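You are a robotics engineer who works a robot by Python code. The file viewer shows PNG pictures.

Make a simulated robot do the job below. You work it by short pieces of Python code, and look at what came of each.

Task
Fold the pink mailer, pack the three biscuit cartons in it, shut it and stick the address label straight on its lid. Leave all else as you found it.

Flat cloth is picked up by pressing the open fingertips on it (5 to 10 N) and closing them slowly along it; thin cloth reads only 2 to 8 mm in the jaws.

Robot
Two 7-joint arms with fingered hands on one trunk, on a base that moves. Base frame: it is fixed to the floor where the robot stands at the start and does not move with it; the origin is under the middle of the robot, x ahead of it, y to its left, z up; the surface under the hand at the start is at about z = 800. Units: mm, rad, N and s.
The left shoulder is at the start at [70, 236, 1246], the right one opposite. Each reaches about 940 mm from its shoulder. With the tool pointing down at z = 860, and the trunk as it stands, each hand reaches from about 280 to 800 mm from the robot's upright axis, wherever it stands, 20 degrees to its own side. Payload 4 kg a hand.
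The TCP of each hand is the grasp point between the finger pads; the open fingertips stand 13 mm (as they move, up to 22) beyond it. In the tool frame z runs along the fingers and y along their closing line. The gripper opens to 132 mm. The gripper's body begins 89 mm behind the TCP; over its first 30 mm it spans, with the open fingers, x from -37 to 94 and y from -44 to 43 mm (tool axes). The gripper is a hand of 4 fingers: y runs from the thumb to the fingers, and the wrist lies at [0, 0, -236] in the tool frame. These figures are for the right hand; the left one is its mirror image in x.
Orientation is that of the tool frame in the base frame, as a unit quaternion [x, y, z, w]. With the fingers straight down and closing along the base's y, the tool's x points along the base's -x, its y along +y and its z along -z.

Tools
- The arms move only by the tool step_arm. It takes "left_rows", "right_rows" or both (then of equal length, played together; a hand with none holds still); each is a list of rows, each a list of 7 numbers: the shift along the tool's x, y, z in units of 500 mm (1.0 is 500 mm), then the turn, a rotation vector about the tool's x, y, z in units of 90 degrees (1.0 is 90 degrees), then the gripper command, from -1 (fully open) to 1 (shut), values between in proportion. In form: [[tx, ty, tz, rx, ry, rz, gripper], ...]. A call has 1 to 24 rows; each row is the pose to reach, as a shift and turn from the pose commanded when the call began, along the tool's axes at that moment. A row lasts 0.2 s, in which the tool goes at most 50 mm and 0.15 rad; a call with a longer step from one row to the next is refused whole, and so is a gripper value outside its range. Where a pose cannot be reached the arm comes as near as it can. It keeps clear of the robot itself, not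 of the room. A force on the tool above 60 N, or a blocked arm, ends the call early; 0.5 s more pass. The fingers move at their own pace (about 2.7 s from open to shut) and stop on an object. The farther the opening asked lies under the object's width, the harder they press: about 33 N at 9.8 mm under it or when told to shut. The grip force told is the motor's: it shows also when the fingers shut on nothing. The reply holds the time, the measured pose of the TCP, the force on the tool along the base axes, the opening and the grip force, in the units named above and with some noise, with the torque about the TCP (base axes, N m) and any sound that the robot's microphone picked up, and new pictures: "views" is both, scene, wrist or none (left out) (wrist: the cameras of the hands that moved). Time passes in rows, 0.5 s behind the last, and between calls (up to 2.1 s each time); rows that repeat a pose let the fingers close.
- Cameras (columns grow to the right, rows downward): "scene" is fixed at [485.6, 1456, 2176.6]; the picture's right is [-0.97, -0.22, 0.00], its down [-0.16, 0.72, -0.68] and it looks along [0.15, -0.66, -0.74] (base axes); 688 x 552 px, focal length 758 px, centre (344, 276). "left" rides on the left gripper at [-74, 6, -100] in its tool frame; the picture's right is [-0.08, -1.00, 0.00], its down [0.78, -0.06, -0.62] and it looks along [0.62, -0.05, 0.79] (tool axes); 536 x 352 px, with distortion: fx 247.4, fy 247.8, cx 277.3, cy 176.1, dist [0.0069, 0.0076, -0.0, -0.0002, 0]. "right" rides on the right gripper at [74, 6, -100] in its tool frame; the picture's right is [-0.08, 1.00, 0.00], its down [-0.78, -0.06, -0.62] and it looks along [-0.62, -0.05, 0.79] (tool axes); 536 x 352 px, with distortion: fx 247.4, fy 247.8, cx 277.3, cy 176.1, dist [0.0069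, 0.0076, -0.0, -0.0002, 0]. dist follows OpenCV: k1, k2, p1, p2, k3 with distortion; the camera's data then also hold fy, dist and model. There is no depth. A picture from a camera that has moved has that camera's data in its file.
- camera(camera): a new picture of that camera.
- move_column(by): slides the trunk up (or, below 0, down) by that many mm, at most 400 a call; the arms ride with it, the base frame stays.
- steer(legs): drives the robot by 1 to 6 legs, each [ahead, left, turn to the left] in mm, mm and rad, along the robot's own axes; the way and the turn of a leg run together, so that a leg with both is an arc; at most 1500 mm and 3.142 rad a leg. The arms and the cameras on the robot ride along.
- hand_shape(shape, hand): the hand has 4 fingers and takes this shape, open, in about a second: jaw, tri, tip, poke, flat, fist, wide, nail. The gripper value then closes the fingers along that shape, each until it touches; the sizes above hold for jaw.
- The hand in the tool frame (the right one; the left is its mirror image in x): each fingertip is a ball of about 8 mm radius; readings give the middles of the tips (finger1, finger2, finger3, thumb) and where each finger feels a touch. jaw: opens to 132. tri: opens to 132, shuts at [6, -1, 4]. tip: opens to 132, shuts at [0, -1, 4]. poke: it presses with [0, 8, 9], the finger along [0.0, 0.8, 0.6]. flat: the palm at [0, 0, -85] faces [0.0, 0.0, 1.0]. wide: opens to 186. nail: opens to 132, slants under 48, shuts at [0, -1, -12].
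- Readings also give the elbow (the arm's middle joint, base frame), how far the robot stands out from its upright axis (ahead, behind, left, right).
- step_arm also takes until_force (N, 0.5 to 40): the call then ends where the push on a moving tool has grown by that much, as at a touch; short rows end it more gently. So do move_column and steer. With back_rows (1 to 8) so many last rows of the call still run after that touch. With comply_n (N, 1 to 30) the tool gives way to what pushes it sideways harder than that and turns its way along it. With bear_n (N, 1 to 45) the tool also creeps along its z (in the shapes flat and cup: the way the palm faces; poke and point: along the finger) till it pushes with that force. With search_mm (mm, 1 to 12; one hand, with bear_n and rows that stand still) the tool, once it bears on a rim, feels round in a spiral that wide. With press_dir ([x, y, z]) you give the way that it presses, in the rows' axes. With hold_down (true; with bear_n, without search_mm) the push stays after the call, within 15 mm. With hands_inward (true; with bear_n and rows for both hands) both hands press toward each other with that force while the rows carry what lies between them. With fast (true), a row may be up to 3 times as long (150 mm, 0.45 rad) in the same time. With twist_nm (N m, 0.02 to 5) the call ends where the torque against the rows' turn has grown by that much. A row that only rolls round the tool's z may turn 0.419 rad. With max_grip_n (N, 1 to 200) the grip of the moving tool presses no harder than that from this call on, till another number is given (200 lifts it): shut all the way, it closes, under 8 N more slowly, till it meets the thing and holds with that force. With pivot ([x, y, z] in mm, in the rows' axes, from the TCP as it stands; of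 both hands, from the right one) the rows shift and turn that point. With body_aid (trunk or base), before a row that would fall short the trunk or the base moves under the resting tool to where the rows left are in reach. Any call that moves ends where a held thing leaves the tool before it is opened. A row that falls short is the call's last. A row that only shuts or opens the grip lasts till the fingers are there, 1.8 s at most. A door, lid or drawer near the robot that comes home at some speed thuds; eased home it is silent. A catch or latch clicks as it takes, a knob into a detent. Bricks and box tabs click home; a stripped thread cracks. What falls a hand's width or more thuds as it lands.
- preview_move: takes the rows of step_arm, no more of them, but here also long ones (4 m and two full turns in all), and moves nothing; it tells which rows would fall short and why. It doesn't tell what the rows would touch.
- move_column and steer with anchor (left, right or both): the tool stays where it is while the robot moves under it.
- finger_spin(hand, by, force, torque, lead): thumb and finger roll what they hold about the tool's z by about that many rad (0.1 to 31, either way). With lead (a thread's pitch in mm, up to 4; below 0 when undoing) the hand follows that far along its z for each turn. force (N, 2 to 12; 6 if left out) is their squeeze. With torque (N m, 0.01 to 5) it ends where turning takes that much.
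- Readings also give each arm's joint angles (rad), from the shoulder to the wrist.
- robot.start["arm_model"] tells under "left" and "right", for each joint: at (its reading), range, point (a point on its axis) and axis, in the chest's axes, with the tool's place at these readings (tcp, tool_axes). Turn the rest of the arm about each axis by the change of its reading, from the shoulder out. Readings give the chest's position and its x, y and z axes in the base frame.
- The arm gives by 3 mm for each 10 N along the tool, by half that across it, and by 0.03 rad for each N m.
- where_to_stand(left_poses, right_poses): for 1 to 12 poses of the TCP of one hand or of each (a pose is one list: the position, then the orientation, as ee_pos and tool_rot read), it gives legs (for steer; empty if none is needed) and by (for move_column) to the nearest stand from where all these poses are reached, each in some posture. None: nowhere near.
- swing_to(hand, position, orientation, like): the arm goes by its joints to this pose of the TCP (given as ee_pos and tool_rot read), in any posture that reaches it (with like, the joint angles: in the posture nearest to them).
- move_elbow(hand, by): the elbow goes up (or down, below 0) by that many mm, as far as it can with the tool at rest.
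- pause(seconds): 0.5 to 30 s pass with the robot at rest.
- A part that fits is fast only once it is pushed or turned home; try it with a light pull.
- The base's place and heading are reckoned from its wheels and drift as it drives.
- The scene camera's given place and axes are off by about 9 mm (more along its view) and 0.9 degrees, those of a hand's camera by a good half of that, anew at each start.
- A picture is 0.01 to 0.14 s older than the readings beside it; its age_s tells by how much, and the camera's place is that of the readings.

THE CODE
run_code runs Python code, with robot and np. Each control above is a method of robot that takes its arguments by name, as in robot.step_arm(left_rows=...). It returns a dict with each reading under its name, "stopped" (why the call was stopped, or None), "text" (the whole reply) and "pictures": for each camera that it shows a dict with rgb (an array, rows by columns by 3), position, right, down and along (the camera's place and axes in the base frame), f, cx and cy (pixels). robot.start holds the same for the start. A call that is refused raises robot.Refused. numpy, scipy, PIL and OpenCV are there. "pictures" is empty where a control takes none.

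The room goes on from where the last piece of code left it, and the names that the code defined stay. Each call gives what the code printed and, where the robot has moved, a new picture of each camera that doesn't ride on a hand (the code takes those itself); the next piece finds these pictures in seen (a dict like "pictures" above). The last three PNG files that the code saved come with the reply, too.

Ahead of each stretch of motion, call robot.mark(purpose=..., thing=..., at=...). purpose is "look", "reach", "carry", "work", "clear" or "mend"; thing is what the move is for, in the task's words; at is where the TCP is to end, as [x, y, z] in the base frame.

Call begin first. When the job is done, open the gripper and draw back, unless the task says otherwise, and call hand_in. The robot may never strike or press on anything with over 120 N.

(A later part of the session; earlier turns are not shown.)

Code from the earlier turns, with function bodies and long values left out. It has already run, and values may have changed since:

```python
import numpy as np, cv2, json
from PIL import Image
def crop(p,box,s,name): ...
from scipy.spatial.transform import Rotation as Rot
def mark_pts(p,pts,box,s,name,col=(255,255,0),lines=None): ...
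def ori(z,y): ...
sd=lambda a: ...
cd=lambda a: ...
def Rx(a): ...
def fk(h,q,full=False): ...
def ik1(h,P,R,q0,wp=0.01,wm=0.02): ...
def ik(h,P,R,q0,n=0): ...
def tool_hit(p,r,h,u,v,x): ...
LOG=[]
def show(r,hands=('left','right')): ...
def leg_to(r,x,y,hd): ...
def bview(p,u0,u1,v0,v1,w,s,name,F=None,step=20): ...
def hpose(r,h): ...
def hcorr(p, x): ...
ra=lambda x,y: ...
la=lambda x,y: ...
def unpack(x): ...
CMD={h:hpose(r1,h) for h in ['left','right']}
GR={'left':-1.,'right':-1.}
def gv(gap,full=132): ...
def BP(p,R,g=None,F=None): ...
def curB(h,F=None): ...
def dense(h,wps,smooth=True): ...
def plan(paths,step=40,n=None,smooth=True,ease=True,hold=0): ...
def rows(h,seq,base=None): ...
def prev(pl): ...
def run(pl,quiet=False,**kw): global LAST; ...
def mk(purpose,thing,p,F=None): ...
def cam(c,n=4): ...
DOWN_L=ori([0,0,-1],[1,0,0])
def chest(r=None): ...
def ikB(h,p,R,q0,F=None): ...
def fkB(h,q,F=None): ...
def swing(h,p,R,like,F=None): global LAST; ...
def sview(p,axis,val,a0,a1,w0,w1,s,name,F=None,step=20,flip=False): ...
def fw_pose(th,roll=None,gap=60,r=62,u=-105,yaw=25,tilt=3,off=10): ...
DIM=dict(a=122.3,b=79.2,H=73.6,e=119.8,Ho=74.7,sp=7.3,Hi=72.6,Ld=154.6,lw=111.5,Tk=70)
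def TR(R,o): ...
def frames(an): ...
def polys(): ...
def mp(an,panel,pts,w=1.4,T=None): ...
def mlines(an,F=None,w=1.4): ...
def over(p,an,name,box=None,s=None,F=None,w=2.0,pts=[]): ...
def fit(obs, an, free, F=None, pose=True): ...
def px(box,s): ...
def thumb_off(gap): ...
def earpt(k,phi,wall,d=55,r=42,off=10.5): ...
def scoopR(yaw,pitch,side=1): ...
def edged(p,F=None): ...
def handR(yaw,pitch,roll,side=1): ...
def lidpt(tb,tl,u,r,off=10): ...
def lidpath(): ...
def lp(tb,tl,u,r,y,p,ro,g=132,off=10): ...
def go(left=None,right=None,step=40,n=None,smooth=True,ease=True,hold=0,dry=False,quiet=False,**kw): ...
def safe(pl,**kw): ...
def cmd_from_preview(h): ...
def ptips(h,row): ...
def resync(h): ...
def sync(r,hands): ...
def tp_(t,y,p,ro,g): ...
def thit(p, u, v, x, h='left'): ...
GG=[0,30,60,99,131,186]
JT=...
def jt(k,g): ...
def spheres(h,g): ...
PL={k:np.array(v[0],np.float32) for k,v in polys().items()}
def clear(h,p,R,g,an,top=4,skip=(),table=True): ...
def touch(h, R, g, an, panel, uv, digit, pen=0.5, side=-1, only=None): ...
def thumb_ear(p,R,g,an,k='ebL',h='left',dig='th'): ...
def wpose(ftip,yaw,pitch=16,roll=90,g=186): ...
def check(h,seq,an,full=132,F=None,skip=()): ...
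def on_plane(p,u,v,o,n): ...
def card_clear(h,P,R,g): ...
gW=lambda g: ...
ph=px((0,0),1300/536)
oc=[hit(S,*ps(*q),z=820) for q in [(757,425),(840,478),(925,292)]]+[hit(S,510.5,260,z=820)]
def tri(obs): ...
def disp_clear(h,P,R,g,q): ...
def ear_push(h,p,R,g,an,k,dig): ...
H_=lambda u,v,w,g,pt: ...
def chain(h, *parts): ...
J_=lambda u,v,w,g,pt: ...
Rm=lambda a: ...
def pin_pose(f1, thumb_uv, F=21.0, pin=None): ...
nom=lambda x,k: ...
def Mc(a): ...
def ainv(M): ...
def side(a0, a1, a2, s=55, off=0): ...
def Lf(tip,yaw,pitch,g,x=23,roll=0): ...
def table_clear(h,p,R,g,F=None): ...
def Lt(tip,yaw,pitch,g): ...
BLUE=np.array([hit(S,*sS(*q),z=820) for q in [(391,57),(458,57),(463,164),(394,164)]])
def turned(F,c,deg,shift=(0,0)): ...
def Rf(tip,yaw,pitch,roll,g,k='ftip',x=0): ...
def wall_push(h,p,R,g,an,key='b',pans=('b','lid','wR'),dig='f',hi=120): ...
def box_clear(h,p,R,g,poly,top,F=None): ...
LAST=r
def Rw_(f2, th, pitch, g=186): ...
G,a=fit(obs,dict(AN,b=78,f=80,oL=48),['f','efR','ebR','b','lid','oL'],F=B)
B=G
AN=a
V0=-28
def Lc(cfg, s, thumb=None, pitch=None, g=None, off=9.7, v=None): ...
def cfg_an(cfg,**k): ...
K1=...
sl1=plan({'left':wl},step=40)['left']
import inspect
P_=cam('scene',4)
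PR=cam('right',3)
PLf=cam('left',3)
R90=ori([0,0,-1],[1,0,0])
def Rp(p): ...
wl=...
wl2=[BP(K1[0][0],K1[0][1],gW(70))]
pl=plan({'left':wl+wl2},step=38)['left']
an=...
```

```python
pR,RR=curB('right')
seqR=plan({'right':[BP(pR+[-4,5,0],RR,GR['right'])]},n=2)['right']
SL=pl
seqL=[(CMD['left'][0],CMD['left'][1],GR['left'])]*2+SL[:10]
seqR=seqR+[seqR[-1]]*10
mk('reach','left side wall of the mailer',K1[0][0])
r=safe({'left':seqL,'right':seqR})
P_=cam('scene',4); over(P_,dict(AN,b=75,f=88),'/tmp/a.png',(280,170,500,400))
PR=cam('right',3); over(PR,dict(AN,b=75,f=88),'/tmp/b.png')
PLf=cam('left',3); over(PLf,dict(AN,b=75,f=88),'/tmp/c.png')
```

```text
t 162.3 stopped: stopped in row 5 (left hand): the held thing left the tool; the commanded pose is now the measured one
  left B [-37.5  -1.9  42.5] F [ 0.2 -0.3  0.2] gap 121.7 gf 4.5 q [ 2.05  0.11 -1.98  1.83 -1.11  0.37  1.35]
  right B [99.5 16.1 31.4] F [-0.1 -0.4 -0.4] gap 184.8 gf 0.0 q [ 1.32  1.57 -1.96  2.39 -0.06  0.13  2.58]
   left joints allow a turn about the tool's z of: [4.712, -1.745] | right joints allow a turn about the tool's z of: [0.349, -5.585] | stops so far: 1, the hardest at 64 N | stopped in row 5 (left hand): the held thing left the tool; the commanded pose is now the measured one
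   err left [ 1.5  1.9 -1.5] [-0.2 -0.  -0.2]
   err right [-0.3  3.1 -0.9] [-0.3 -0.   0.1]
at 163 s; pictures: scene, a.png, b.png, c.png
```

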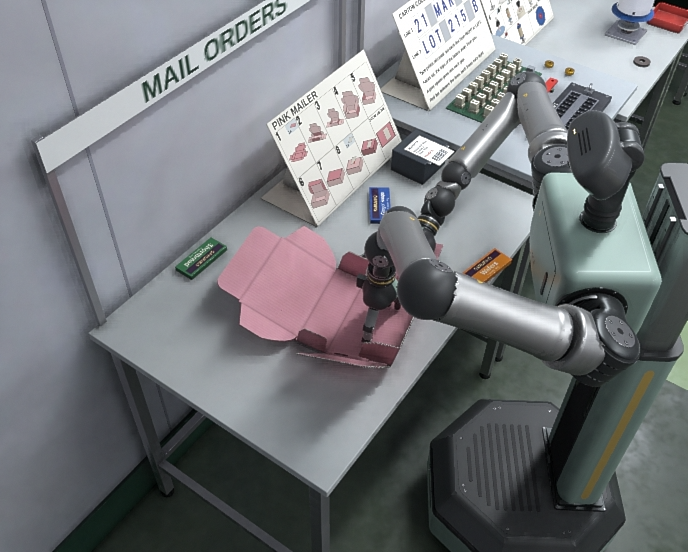

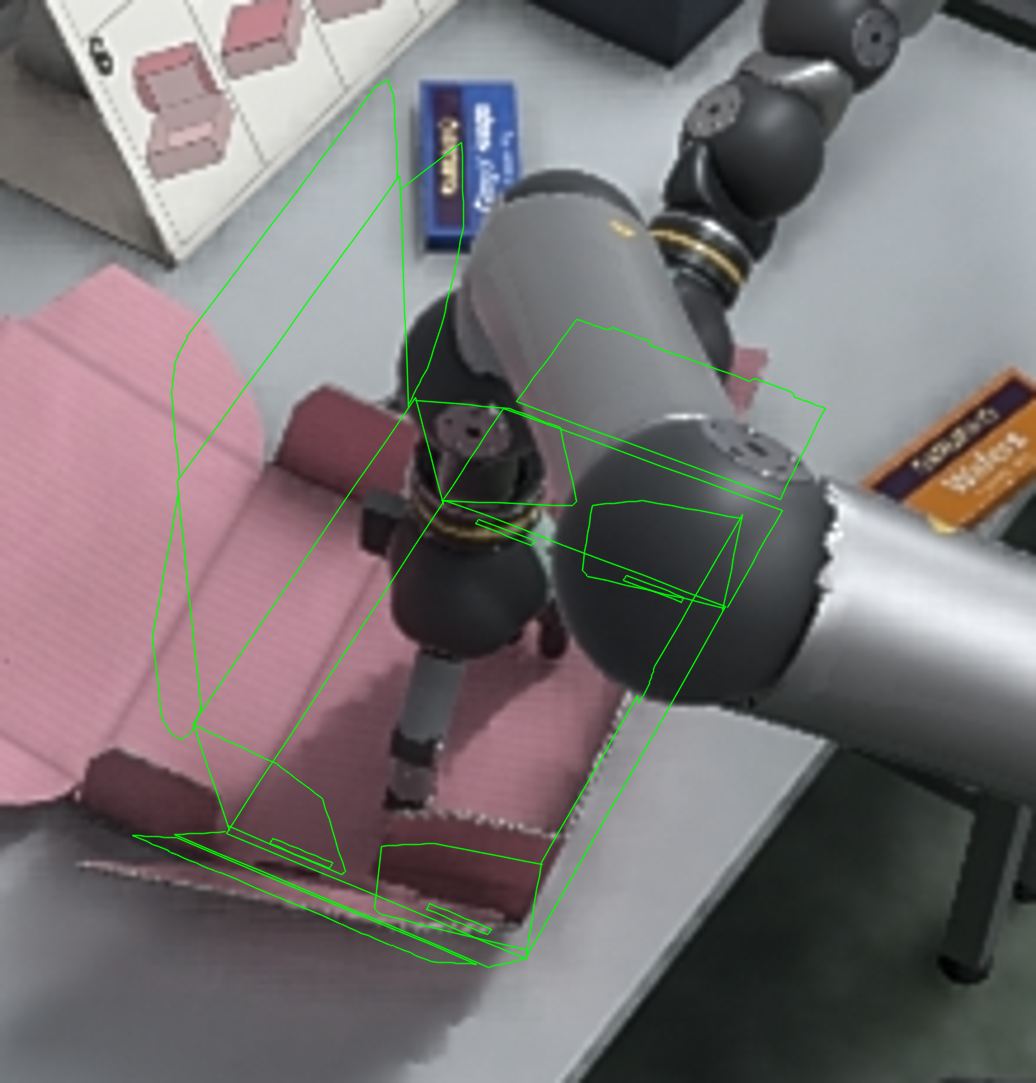

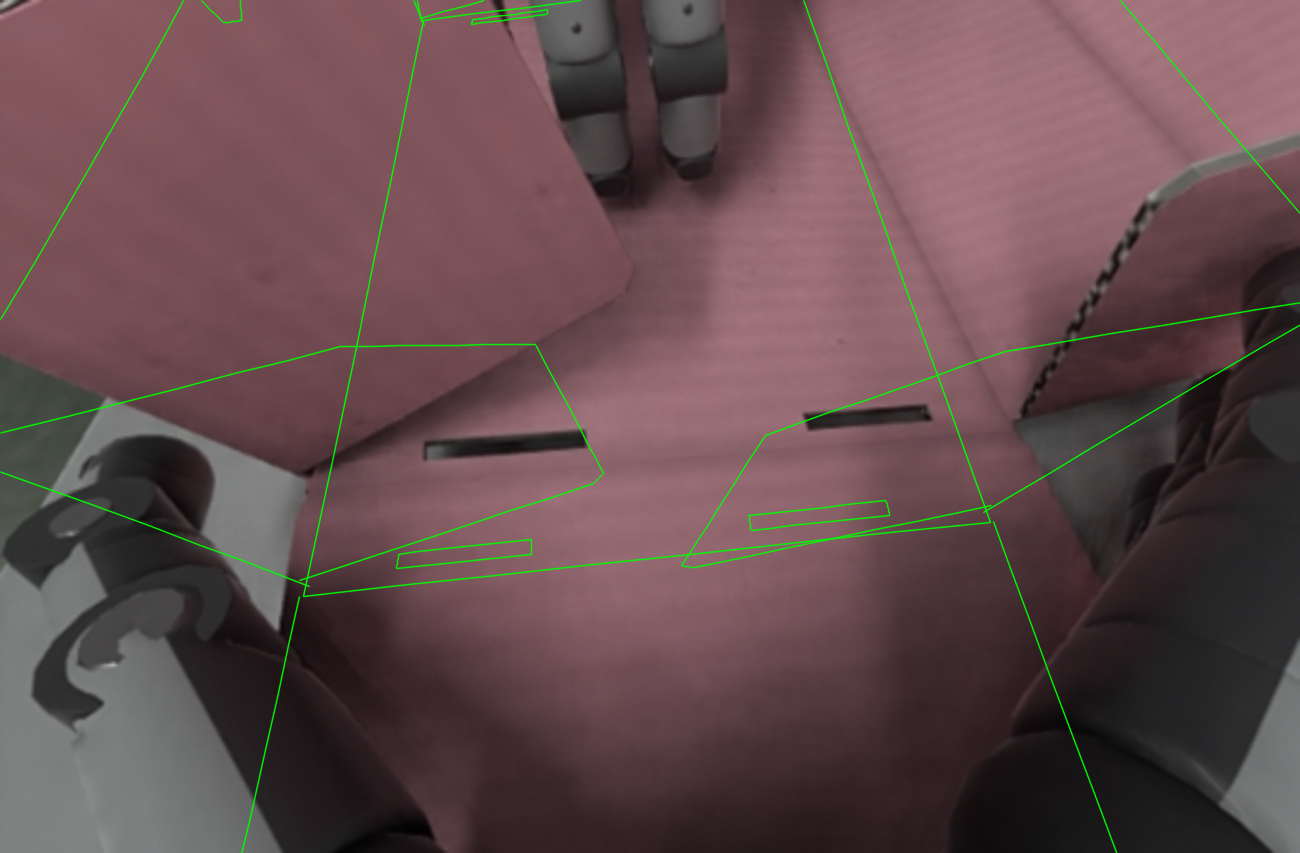

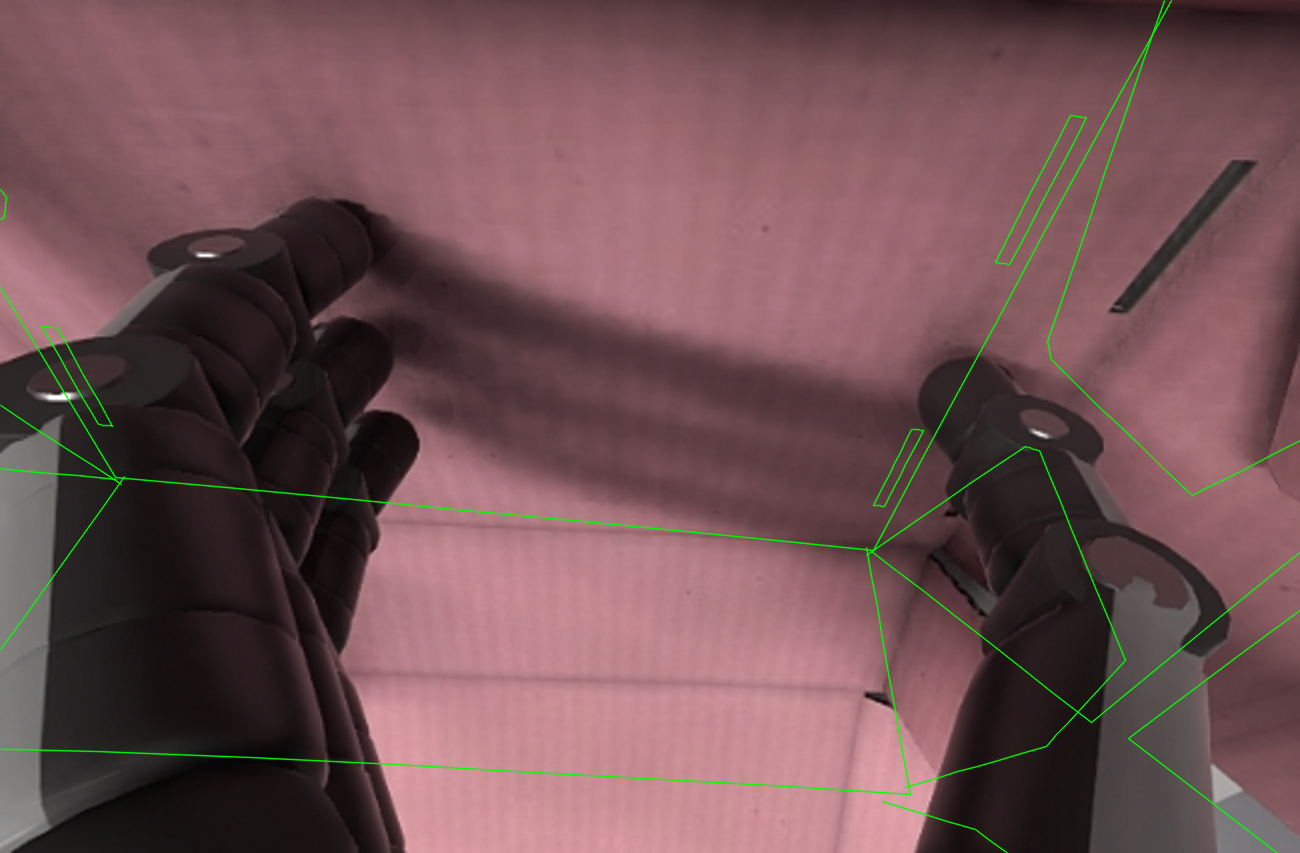

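```python
for h in ('left','right'): resync(h); print(h,curB(h)[0].round(1))
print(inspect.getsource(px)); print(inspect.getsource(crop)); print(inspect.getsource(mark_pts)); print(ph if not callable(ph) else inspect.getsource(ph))
crop(P_,(200,200,440,400),5,'/tmp/a.png') if False else None
im=Image.fromarray(P_['rgb']).crop((200,200,440,400)).resize((1200,1000),Image.BICUBIC); im.save('/tmp/a.png')
Image.fromarray(PR['rgb']).resize((1300,854),Image.BICUBIC).save('/tmp/b.png')
Image.fromarray(PLf['rgb']).resize((1300,854),Image.BICUBIC).save('/tmp/c.png')
print(r['text'])
```

```text
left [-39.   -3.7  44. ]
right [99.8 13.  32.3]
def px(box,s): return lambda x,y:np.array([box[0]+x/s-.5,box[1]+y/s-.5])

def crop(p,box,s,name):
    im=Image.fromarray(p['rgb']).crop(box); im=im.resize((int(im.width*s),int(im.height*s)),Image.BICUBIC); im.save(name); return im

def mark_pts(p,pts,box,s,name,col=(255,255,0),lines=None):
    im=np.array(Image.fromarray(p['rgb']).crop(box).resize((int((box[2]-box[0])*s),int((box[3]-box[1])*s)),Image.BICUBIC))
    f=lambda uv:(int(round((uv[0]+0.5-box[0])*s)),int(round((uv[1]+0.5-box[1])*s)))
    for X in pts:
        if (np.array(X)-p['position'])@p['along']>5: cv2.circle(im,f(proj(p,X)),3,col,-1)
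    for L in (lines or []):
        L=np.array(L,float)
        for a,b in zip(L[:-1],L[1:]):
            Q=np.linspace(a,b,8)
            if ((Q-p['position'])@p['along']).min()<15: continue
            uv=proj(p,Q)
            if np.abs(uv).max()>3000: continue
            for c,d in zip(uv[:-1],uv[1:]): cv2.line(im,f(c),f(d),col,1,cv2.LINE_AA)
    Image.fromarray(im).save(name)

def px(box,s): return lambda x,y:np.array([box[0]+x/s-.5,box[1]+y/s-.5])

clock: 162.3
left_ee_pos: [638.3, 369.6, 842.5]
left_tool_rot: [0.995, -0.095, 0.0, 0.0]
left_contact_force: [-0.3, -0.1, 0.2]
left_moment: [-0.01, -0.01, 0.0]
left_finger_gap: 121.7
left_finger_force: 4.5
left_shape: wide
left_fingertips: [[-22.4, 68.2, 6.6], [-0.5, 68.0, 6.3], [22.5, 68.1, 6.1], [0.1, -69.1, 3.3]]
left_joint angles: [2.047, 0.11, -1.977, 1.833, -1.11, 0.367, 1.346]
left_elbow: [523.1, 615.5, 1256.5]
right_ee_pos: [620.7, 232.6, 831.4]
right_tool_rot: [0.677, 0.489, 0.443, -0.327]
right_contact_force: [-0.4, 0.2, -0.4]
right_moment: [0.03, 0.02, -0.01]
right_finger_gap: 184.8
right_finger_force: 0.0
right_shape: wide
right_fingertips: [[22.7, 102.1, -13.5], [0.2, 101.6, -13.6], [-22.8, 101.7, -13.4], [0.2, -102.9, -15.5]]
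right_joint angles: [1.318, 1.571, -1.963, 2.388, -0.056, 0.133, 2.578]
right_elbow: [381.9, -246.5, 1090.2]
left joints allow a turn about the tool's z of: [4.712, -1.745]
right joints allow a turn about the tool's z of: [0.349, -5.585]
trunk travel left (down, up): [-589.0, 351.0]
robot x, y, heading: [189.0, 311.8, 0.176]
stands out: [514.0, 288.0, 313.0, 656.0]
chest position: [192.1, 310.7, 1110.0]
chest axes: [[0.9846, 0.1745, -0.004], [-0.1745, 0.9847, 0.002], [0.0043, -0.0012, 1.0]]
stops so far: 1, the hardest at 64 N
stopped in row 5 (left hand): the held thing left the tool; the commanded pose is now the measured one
at 163 s; pictures: scene, a.png, b.png, c.png
```

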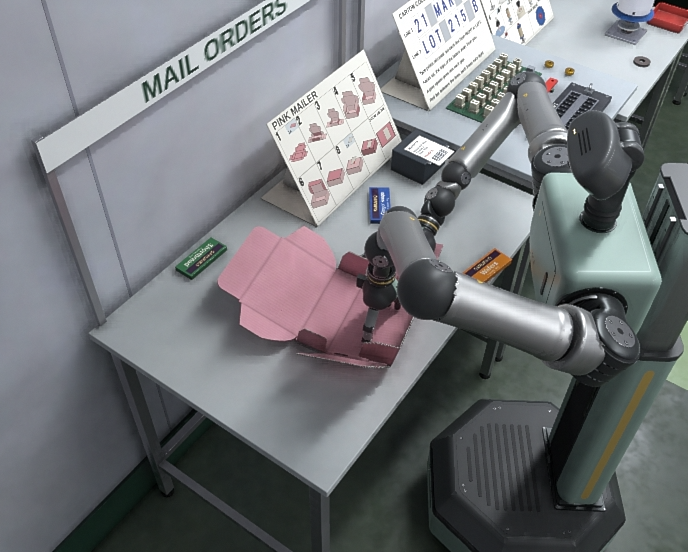

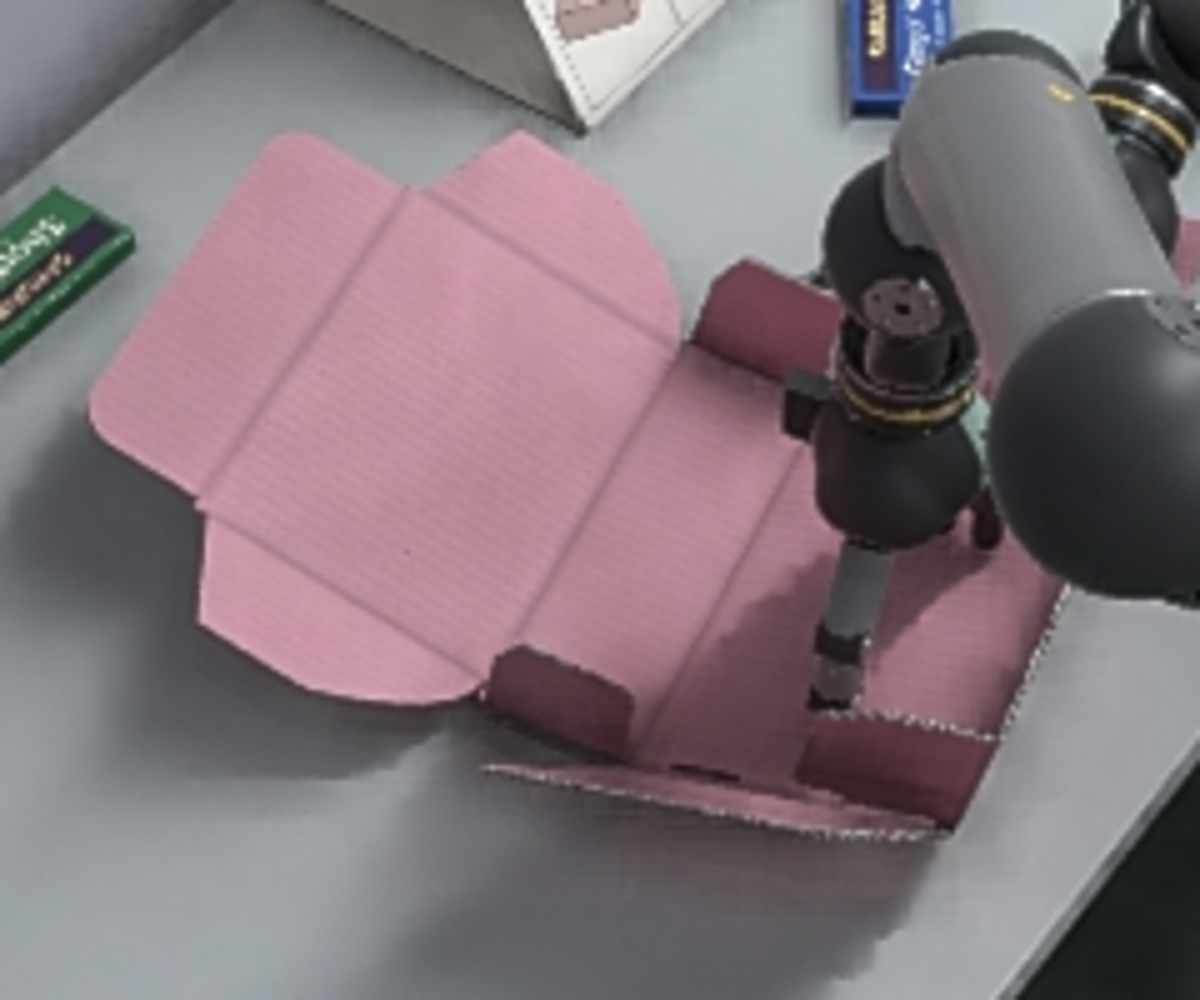

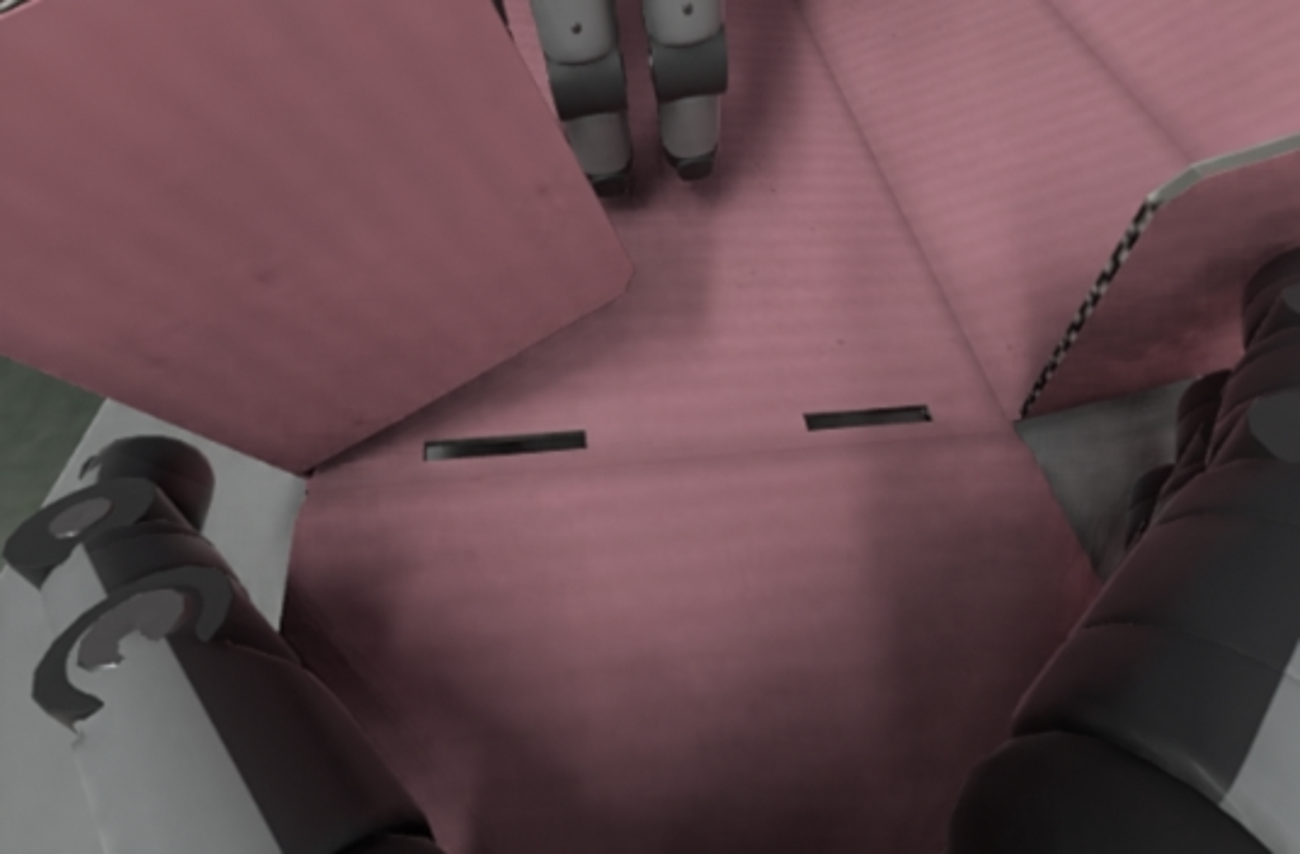

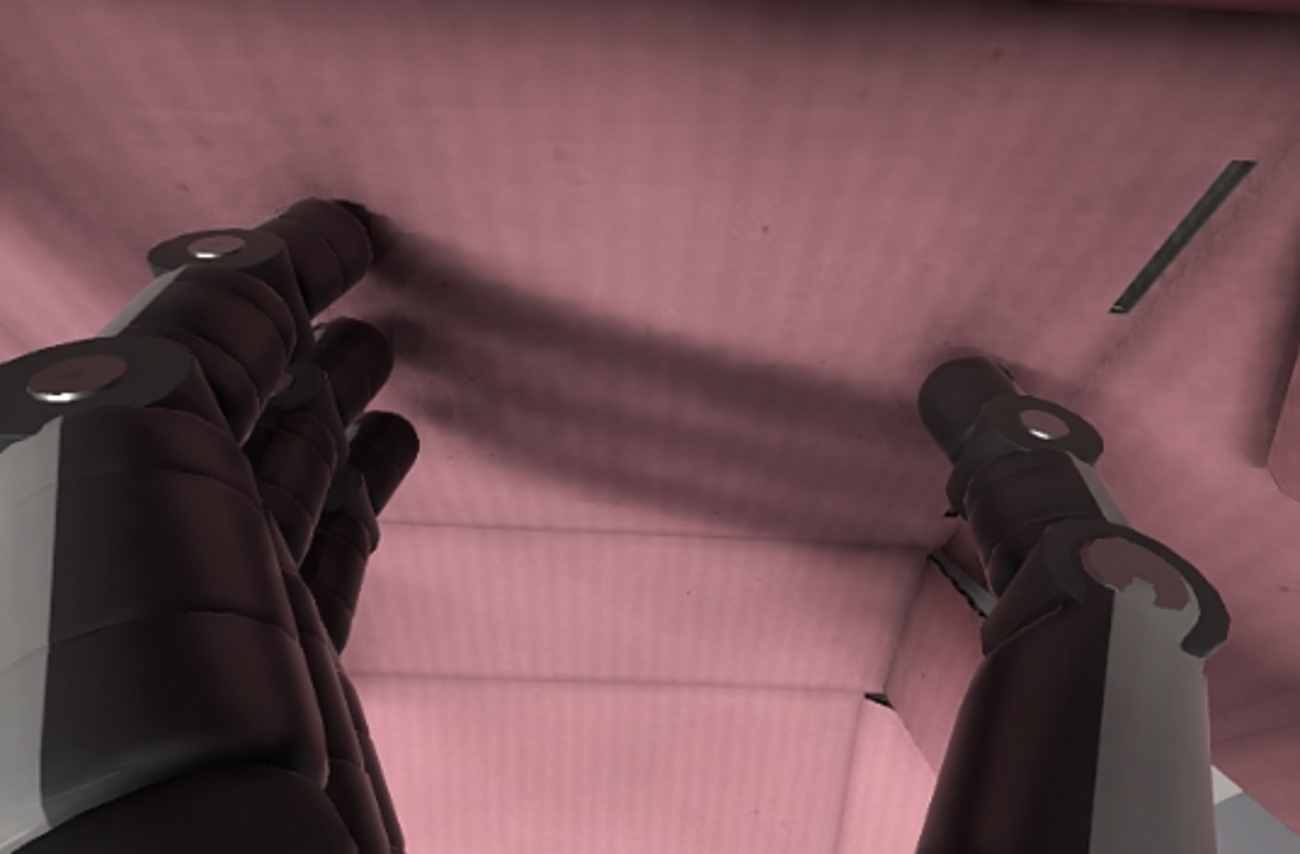

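```python
_frames0=frames
def frames(an):
    T=_frames0(an); t=an.get('tilt',0.)
    if t:
        M=TR(Rx(-t),[0,DIM['b'],0]); T={k:M@v for k,v in T.items()}
    return T
sp_=px((200,200,440,400),5); hp=px((0,0,536,352),1300/536)
obs=[(PR,'base',(116.4,-54),hp(425,451)),(PR,'base',(116.4,-30),hp(586,439)),(PR,'base',(116.4,30),hp(806,422)),(PR,'base',(116.4,54),hp(929,413)),
(PLf,'base',(-116.4,-54),hp(1244,161)),(PLf,'base',(-116.4,-30),hp(1118,311)),
(PLf,'b',(-119.8,152.8),hp(888,694)),
(P_,'lid',(-111.5,307.4),sp_(196,505)),(P_,'lid',(111.5,307.4),sp_(408,186)),(P_,'wR',(177.3,277.7),sp_(522,128)),(P_,'wL',(-177.3,277.7),sp_(198,622)),
(P_,'b',(119.8,152.8),sp_(692,340)),(P_,'b',(-119.8,152.8),sp_(484,690)),
(P_,'iL',(-276.9,72.8),sp_(483,768)),(P_,'f',(-119.8,-152.8),sp_(1000,738)),
(P_,'efL',(-194.3,-136),sp_(812,712)),
(P_,'ebL',(-194.3,136),sp_(522,645)),(P_,'ebR',(194.3,136),sp_(750,258)),
(PR,'efR',(194.3,-86),hp(635,268)),(PR,'ebR',(194.3,86),hp(1195,168)),(PR,'efR',(119.8,-82),hp(305,472))]
an=dict(AN,b=10,tilt=10,f=50,oL=50)
G,a=fit(obs,an,['tilt','b','f','lid','wL','wR','oL','efL','ebL','ebR','efR'])
over(P_,a,'/tmp/a.png',(200,200,460,400),F=G); over(PR,a,'/tmp/b.png',F=G); over(PLf,a,'/tmp/c.png',F=G)
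```

```text
res [ 7.6 -1.  -9.1 -0.   8.4 -1.5 -4.2 -0.8 -7.9  6.2  5.4 -8.9  0.1 -0.9
  0.5  0.7  0.4  0.1 -0.3 -0.2  0.8  0.5 -1.3  0.5 -0.2  2.3  0.8  0.1
 -1.4  0.1  0.7  0.2  1.7  0.9 -0.3  0.2  0.7 -0.4 -0.3  0.3 -5.3 -1.4]
shift [-16.    4.4   0. ] turn 4.97 {'tilt': 12.9, 'b': 24.4, 'f': 68.2, 'lid': 11.8, 'wL': 16.9, 'wR': 4.2, 'oL': 48.6, 'efL': 80.2, 'ebL': 79.4, 'ebR': 87.9, 'efR': 105.1}
at 163 s; pictures: a.png, b.png, c.png
```

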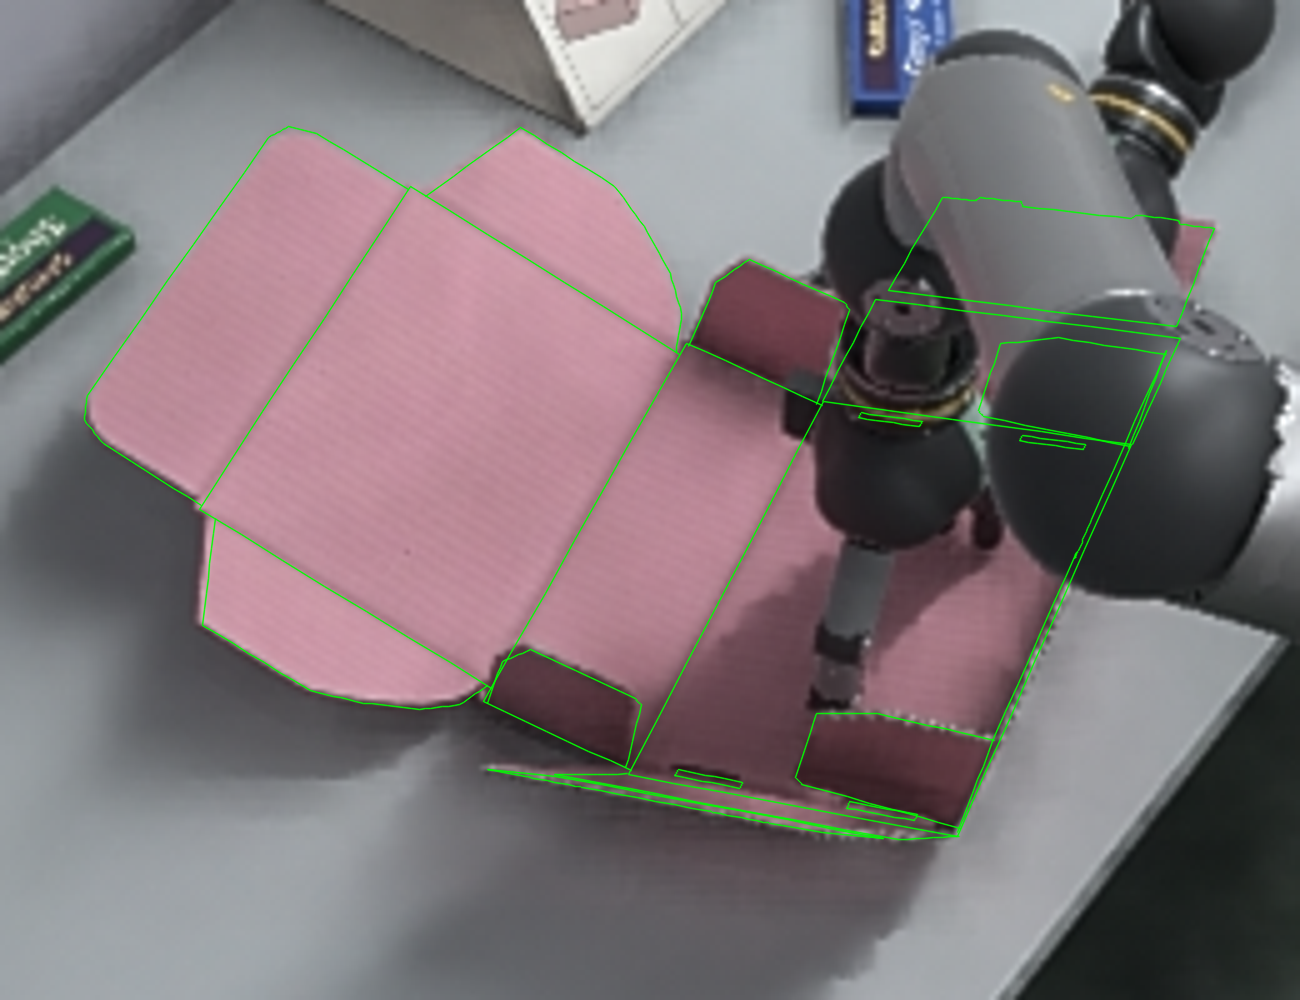

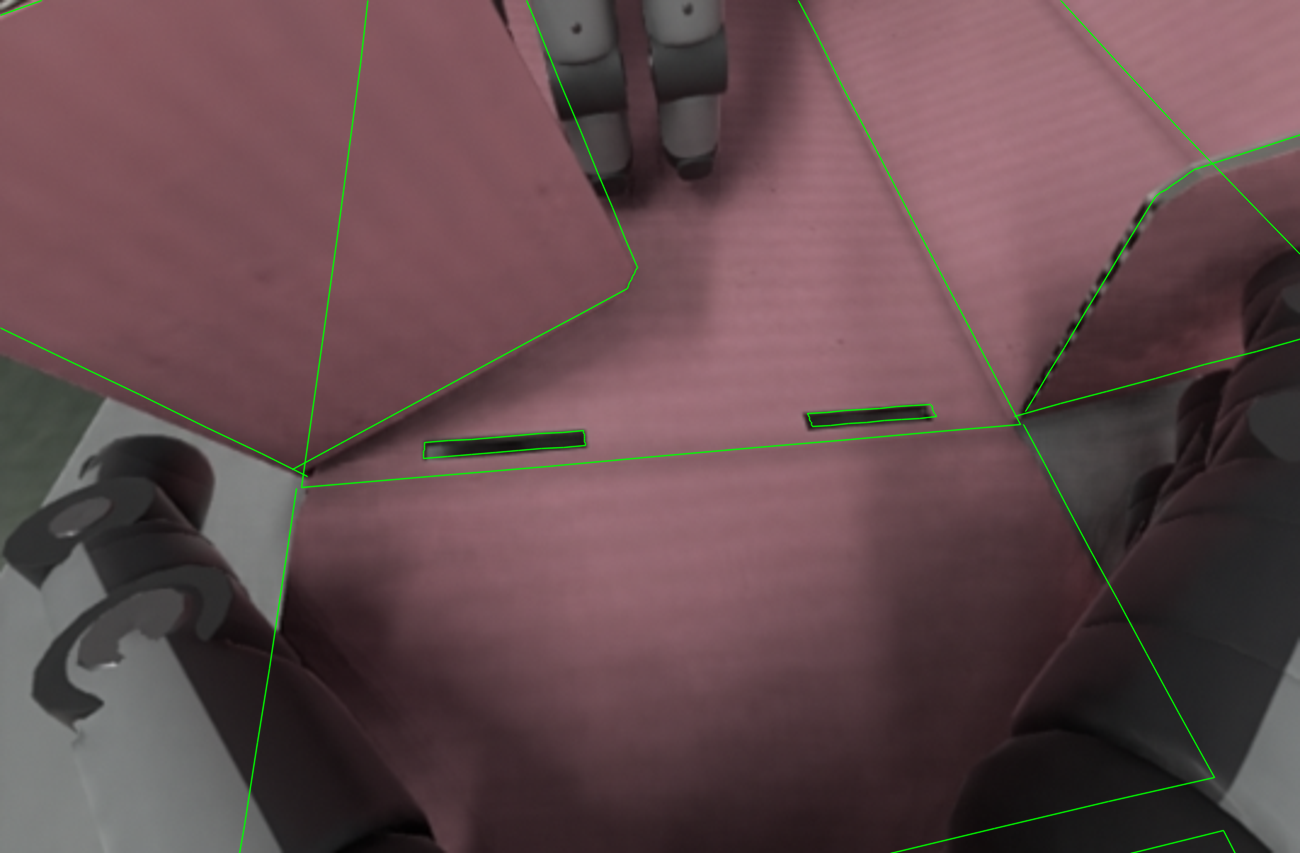

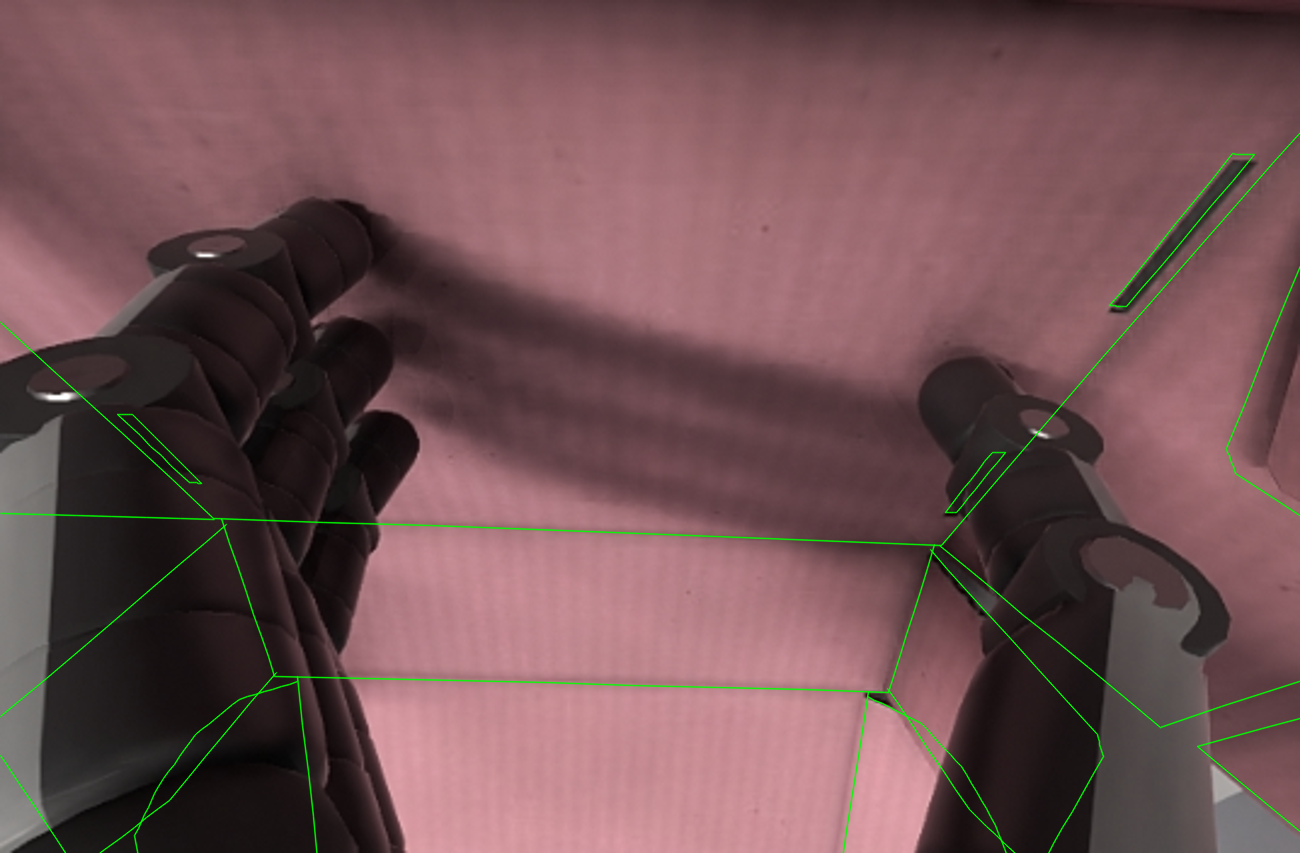

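```python
Bold=B; B=G; AN=a
import re, ast
def parse(t):
    d={}
    for l in t.split('\n'):
        if ':' in l:
            k,v=l.split(':',1)
            try: d[k]=ast.literal_eval(v.strip())
            except Exception: d[k]=v.strip()
    return d
for t in LOG[-16:]:
    d=parse(t)
    R=Bold.R.T@Rot.from_quat(d['right_tool_rot']).as_matrix(); p=Bold.inv(np.array(d['right_ee_pos']))
    T=p+np.array(d['right_fingertips'])@R.T
    print(d['clock'],'R',p.round(0),'z',R[:,2].round(2),'y',R[:,1].round(2),'gap',d['right_finger_gap'],'F',(np.array(d['right_contact_force'])@Bold.R).round(1),'f1',T[0].round(0),'th',T[3].round(0),'touch',d.get('right_touch'),'| L',Bold.inv(np.array(d['left_ee_pos'])).round(0))
for h in ('left','right'):
    p,R=hpose(LAST,h); print(h,B.inv(p).round(1),clear(h,B.inv(p),B.R.T@R,LAST[h+'_finger_gap'],AN,6))
```

```text
114.6 R [191.   2.  33.] z [-0.93 -0.17 -0.32] y [-0.18  0.98  0.01] gap 79.7 F [ 3.  -0.7 11.3] f1 [170.  49.  54.] th [196. -47.  30.] touch [[24.3, 45.1, 7.7], -, [-28.0, 46.8, 14.5], [3.0, -44.3, 9.5]] | L [-119.   15.   89.]
119.7 R [190.  -0.  32.] z [-0.93 -0.17 -0.31] y [-0.19  0.98  0.03] gap 82.0 F [ 4.  -5.7 21. ] f1 [169.  46.  54.] th [196. -50.  29.] touch [[23.9, 45.0, 9.2], -, [-28.2, 50.5, 14.7], [2.6, -43.8, 9.8]] | L [-122.  -70.  126.]
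122.8 R [181. -14.  32.] z [-0.83 -0.07 -0.55] y [-0.06  1.   -0.03] gap 126.1 F [ 1.1  3.7 13.4] f1 [160.  57.  47.] th [181. -83.  32.] touch [[24.9, 65.9, 8.6], -, [-26.2, 75.8, 7.3], [4.8, -64.0, 9.5]] | L [-211.  -79.  152.]
125.3 R [181. -14.  32.] z [-0.83 -0.07 -0.55] y [-0.07  1.   -0.03] gap 125.0 F [ 1.2  3.9 13.6] f1 [160.  57.  47.] th [181. -83.  32.] touch [[25.7, 65.7, 7.7], -, [-27.5, 74.9, 7.1], [5.3, -64.3, 10.1]] | L [-98. -72.  14.]
127.6 R [187. -15.  40.] z [-0.93 -0.1  -0.34] y [-0.11  0.99  0.  ] gap 115.3 F [-0.9  0.7  0.1] f1 [167.  50.  61.] th [189. -78.  39.] touch [[25.2, 61.3, 9.1], -, -, [3.9, -56.8, 9.7]] | L [-98. -72.  14.]
130.8 R [ 89. -29.  49.] z [-0.94 -0.11 -0.31] y [-0.12  0.99 -0.  ] gap 131.0 F [ 0.2 -0.9  1.4] f1 [68. 44. 69.] th [  95. -104.   49.] touch [-, -, [-28.2, 81.9, 9.9], [-5.8, -83.2, 11.6]] | L [-98. -72.  14.]
132.3 R [ 92. -36.  36.] z [-0.91 -0.09 -0.4 ] y [-0.08  1.   -0.03] gap 130.9 F [ 2.9 -2.7 18.7] f1 [72. 38. 52.] th [  95. -111.   37.] touch [-, -, [-26.7, 79.7, 11.6], [-5.3, -83.9, 10.3]] | L [-98. -72.  14.]
136.6 R [ 91. -36.  35.] z [-0.91 -0.08 -0.4 ] y [-0.08  1.   -0.03] gap 131.3 F [ 4.1 -2.7 18. ] f1 [71. 38. 52.] th [  95. -112.   36.] touch [-, -, [-27.1, 80.0, 11.6], [-6.1, -84.2, 9.4]] | L [-236. -159.  -64.]
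140.3 R [ 92. -31.  33.] z [-0.91 -0.08 -0.41] y [-0.08  1.   -0.02] gap 132.1 F [ 4.7  3.5 15. ] f1 [72. 42. 50.] th [  95. -109.   34.] touch [[16.8, 76.3, -16.0], -, [-27.9, 86.2, 8.0], [-6.5, -87.7, 8.8]] | L [-71. -69.  99.]
145.0 R [ 91. -33.  35.] z [-0.91 -0.09 -0.4 ] y [-0.09  1.   -0.02] gap 130.8 F [ 1.5 -0.7 16.8] f1 [69. 40. 53.] th [  94. -108.   36.] touch [-, -, [-27.6, 79.1, 10.7], [-6.5, -83.6, 11.7]] | L [-11.   0. 120.]
148.8 R [203. -21.  44.] z [-0.9  -0.15 -0.41] y [-0.16  0.99 -0.  ] gap 132.0 F [-0.9  0.2 -0.8] f1 [176.  50.  63.] th [211. -96.  43.] touch None | L [-14.  -1.  15.]
150.9 R [203. -21.  44.] z [-0.9  -0.15 -0.41] y [-0.16  0.99 -0.  ] gap 132.0 F [0.8 0.  0.9] f1 [177.  50.  63.] th [211. -96.  43.] touch None | L [-36.   3.  15.]
153.0 R [210. 191.  58.] z [-0.93 -0.03 -0.36] y [ 0.09  0.94 -0.33] gap 132.0 F [ 1. -1.  0.] f1 [204. 268.  51.] th [199. 120.  81.] touch None | L [-36.   3.  15.]
156.1 R [127.  28.  41.] z [-0.88 -0.37 -0.29] y [-0.38  0.93 -0.03] gap 132.0 F [0.8 2.9 0.2] f1 [88. 95. 58.] th [152. -44.  42.] touch [[23.8, 70.3, 6.7], -, -, -] | L [-36.   3.  14.]
160.4 R [106.   6.  31.] z [-0.92  0.05 -0.39] y [ 0.06  1.   -0.01] gap 185.2 F [ 1.9  0.1 -1.7] f1 [113. 105.  56.] th [116. -97.  38.] touch [[24.7, 86.6, -19.7], -, -, [3.5, -91.5, -22.7]] | L [-37.   3.  14.]
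162.3 R [99. 16. 31.] z [-0.92  0.05 -0.39] y [ 0.06  1.   -0.01] gap 184.8 F [-0.1 -0.4 -0.4] f1 [109. 118.  57.] th [108. -87.  39.] touch None | L [-37.  -2.  42.]
left [-22.   -4.4  42.5] [(1.3, 'base', 'f1tip'), (20.8, 'f', 'cam'), (23.9, 'oL', 'thtip'), (29.2, 'table', 'f1tip'), (29.5, 'efL', 'thdist'), (42.8, 'efR', 'f2dip')]
right [116.    1.6  31.4] [(-4.6, 'iR', 'box'), (0.1, 'ebR', 'f1tip'), (4.1, 'oR', 'thmid'), (5.4, 'table', 'f3tip'), (10.5, 'f', 'thdist'), (11.6, 'efR', 'thdip')]
at 163 s; pictures: none, as the robot has not moved
```

```python
A0=dict(AN,tilt=0)
def RF(tip,yaw,pitch,roll,g=132):
    p,R=Rf(tip,yaw,pitch,roll,g,x=23); return p,R
print(handR(-20,10,108,-1).round(2))
W=[([205,232,54],-18,12,108),([108,226,53],-20,12,108),([98,170,53],-20,11,108),([97,120,56],-20,10,108),([97,90,58],-18,10,108)]
pR,RR=curB('right')
wr0=[BP(pR+[40,5,18],RR,gW(170)),BP(*RF([225,170,66],-10,15,102),gW(140))]
wr1=[BP(*RF(*w),gW(132)) for w in W]
SR=chain('right',(wr0+wr1[:1],7),(wr1[1:],12))
def simwall(seq,an,h='right',full=186):
    b=an['b']
    for i,(p,R,g) in enumerate(seq):
        pb,Rb,gp=B.inv(p),B.R.T@R,(1-g)/2*full
        while b<100:
            c=[x for x in clear(h,pb,Rb,gp,dict(an,b=b),20) if x[1] in('b','lid','wR') and x[2][0]=='f']
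            if not c or c[0][0]>=0: break
            b+=1
        cl=clear(h,pb,Rb,gp,dict(an,b=b),4)
        print(i,pb.round(0),'b',round(b),cl,'blue',box_clear(h,pb,Rb,gp,BLUE,21),'card',card_clear(h,pb,Rb,gp))
print(B.inv(np.array(BLUE)).round(0),B.inv(np.array(oc)).round(0))
simwall(SR,A0)
prev({'right':SR});
```

```text
[[-0.26 -0.27 -0.93]
 [ 0.23  0.91 -0.34]
 [ 0.94 -0.3  -0.17]]
[[429. 185.  20.]
 [450. 134.  20.]
 [331.  87.  20.]
 [309. 137.  20.]] [[ 213. -137.   20.]
 [ 195. -184.   20.]
 [ 334. -190.   20.]
 [ 308. -237.   20.]]
0 [147.   2.  48.] b 24 [(14.4, 'efR', 'thtip'), (15.4, 'f', 'thtip'), (21.1, 'table', 'f3tip'), (21.6, 'oR', 'f3tip')] blue 92 card 9
1 [180.  13.  54.] b 24 [(21.7, 'table', 'f3tip'), (25.8, 'oR', 'f3tip'), (28.1, 'iR', 'f3tip'), (52.8, 'efR', 'thtip')] blue 67 card -12
2 [209.  33.  57.] b 24 [(19.9, 'table', 'f3tip'), (38.6, 'iR', 'f3pip'), (43.0, 'oR', 'f3tip'), (63.5, 'wR', 'f1tip')] blue 40 card -27
3 [233.  59.  59.] b 24 [(17.8, 'table', 'f3tip'), (54.6, 'iR', 'f3pip'), (60.5, 'wR', 'f1tip'), (66.8, 'oR', 'f3tip')] blue 24 card -36
4 [245.  91.  60.] b 24 [(14.6, 'table', 'f3tip'), (51.2, 'wR', 'f1tip'), (63.7, 'iR', 'thtip'), (82.9, 'oR', 'thtip')] blue 11 card -33
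5 [239. 125.  59.] b 24 [(9.1, 'table', 'f3tip'), (33.6, 'wR', 'f1tip'), (66.2, 'iR', 'thtip'), (83.6, 'oR', 'thtip')] blue 6 card -13
6 [233. 160.  56.] b 24 [(2.9, 'table', 'f3tip'), (37.3, 'wR', 'f1tip'), (67.5, 'iR', 'thtip'), (81.8, 'oR', 'thtip')] blue 15 card 6
7 [214. 161.  56.] b 24 [(2.7, 'table', 'f3tip'), (29.4, 'wR', 'f1tip'), (67.3, 'iR', 'thtip'), (72.0, 'lid', 'f1tip')] blue 23 card 23
8 [194. 161.  56.] b 24 [(2.5, 'table', 'f3tip'), (26.8, 'wR', 'f1dip'), (54.2, 'lid', 'f1tip'), (66.9, 'iR', 'thtip')] blue 30 card 39
9 [175. 159.  55.] b 24 [(2.2, 'table', 'f3tip'), (21.0, 'wR', 'f1mid'), (37.8, 'lid', 'f1tip'), (57.2, 'ebR', 'thtip')] blue 37 card 55
10 [155. 157.  55.] b 24 [(2.0, 'table', 'f3tip'), (13.6, 'wR', 'f1prox'), (24.8, 'lid', 'f1tip'), (38.3, 'ebR', 'thtip')] blue 43 card 71
11 [136. 153.  55.] b 24 [(1.9, 'table', 'f3tip'), (4.2, 'wR', 'f1prox'), (19.0, 'lid', 'f1dist'), (20.1, 'ebR', 'thtip')] blue 51 card 86
12 [131. 135.  55.] b 28 [(0.3, 'wR', 'f1prox'), (1.8, 'table', 'f3tip'), (14.7, 'ebR', 'thtip'), (17.3, 'lid', 'f1dist')] blue 44 card 83
13 [130. 115.  55.] b 33 [(1.8, 'table', 'f3tip'), (2.1, 'wR', 'f1prox'), (14.8, 'ebR', 'thtip'), (14.9, 'lid', 'f1dist')] blue 35 card 77
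14 [128.  96.  55.] b 39 [(1.3, 'wR', 'f1prox'), (1.8, 'table', 'f3tip'), (11.3, 'lid', 'f1tip'), (19.4, 'ebR', 'thtip')] blue 28 card 71
15 [128.  76.  56.] b 45 [(0.9, 'wR', 'f1pip'), (2.6, 'table', 'f3tip'), (4.1, 'lid', 'f1tip'), (7.3, 'b', 'f1tip')] blue 24 card 64
16 [128.  57.  57.] b 56 [(1.0, 'b', 'f1tip'), (1.2, 'lid', 'f1tip'), (2.3, 'wR', 'f1mid'), (4.1, 'table', 'f3tip')] blue 24 card 57
17 [127.  37.  59.] b 71 [(0.7, 'b', 'f1tip'), (4.0, 'ebR', 'f1dip'), (5.3, 'table', 'f3tip'), (5.4, 'lid', 'f1dip')] blue 25 card 50
18 [125.  18.  60.] b 100 [(-7.6, 'b', 'f3tip'), (-3.8, 'ebR', 'f3dist'), (3.8, 'base', 'f3tip'), (6.5, 'oR', 'f3dist')] blue 26 card 42
PREVIEW every row is in reach
right fingertips at the last pose, as now bent (base frame): [[740.0, 221.0, 853.0], [734.0, 216.0, 831.0], [727.0, 212.0, 809.0], [540.0, 197.0, 894.0]]
at 163 s; pictures: scene
```

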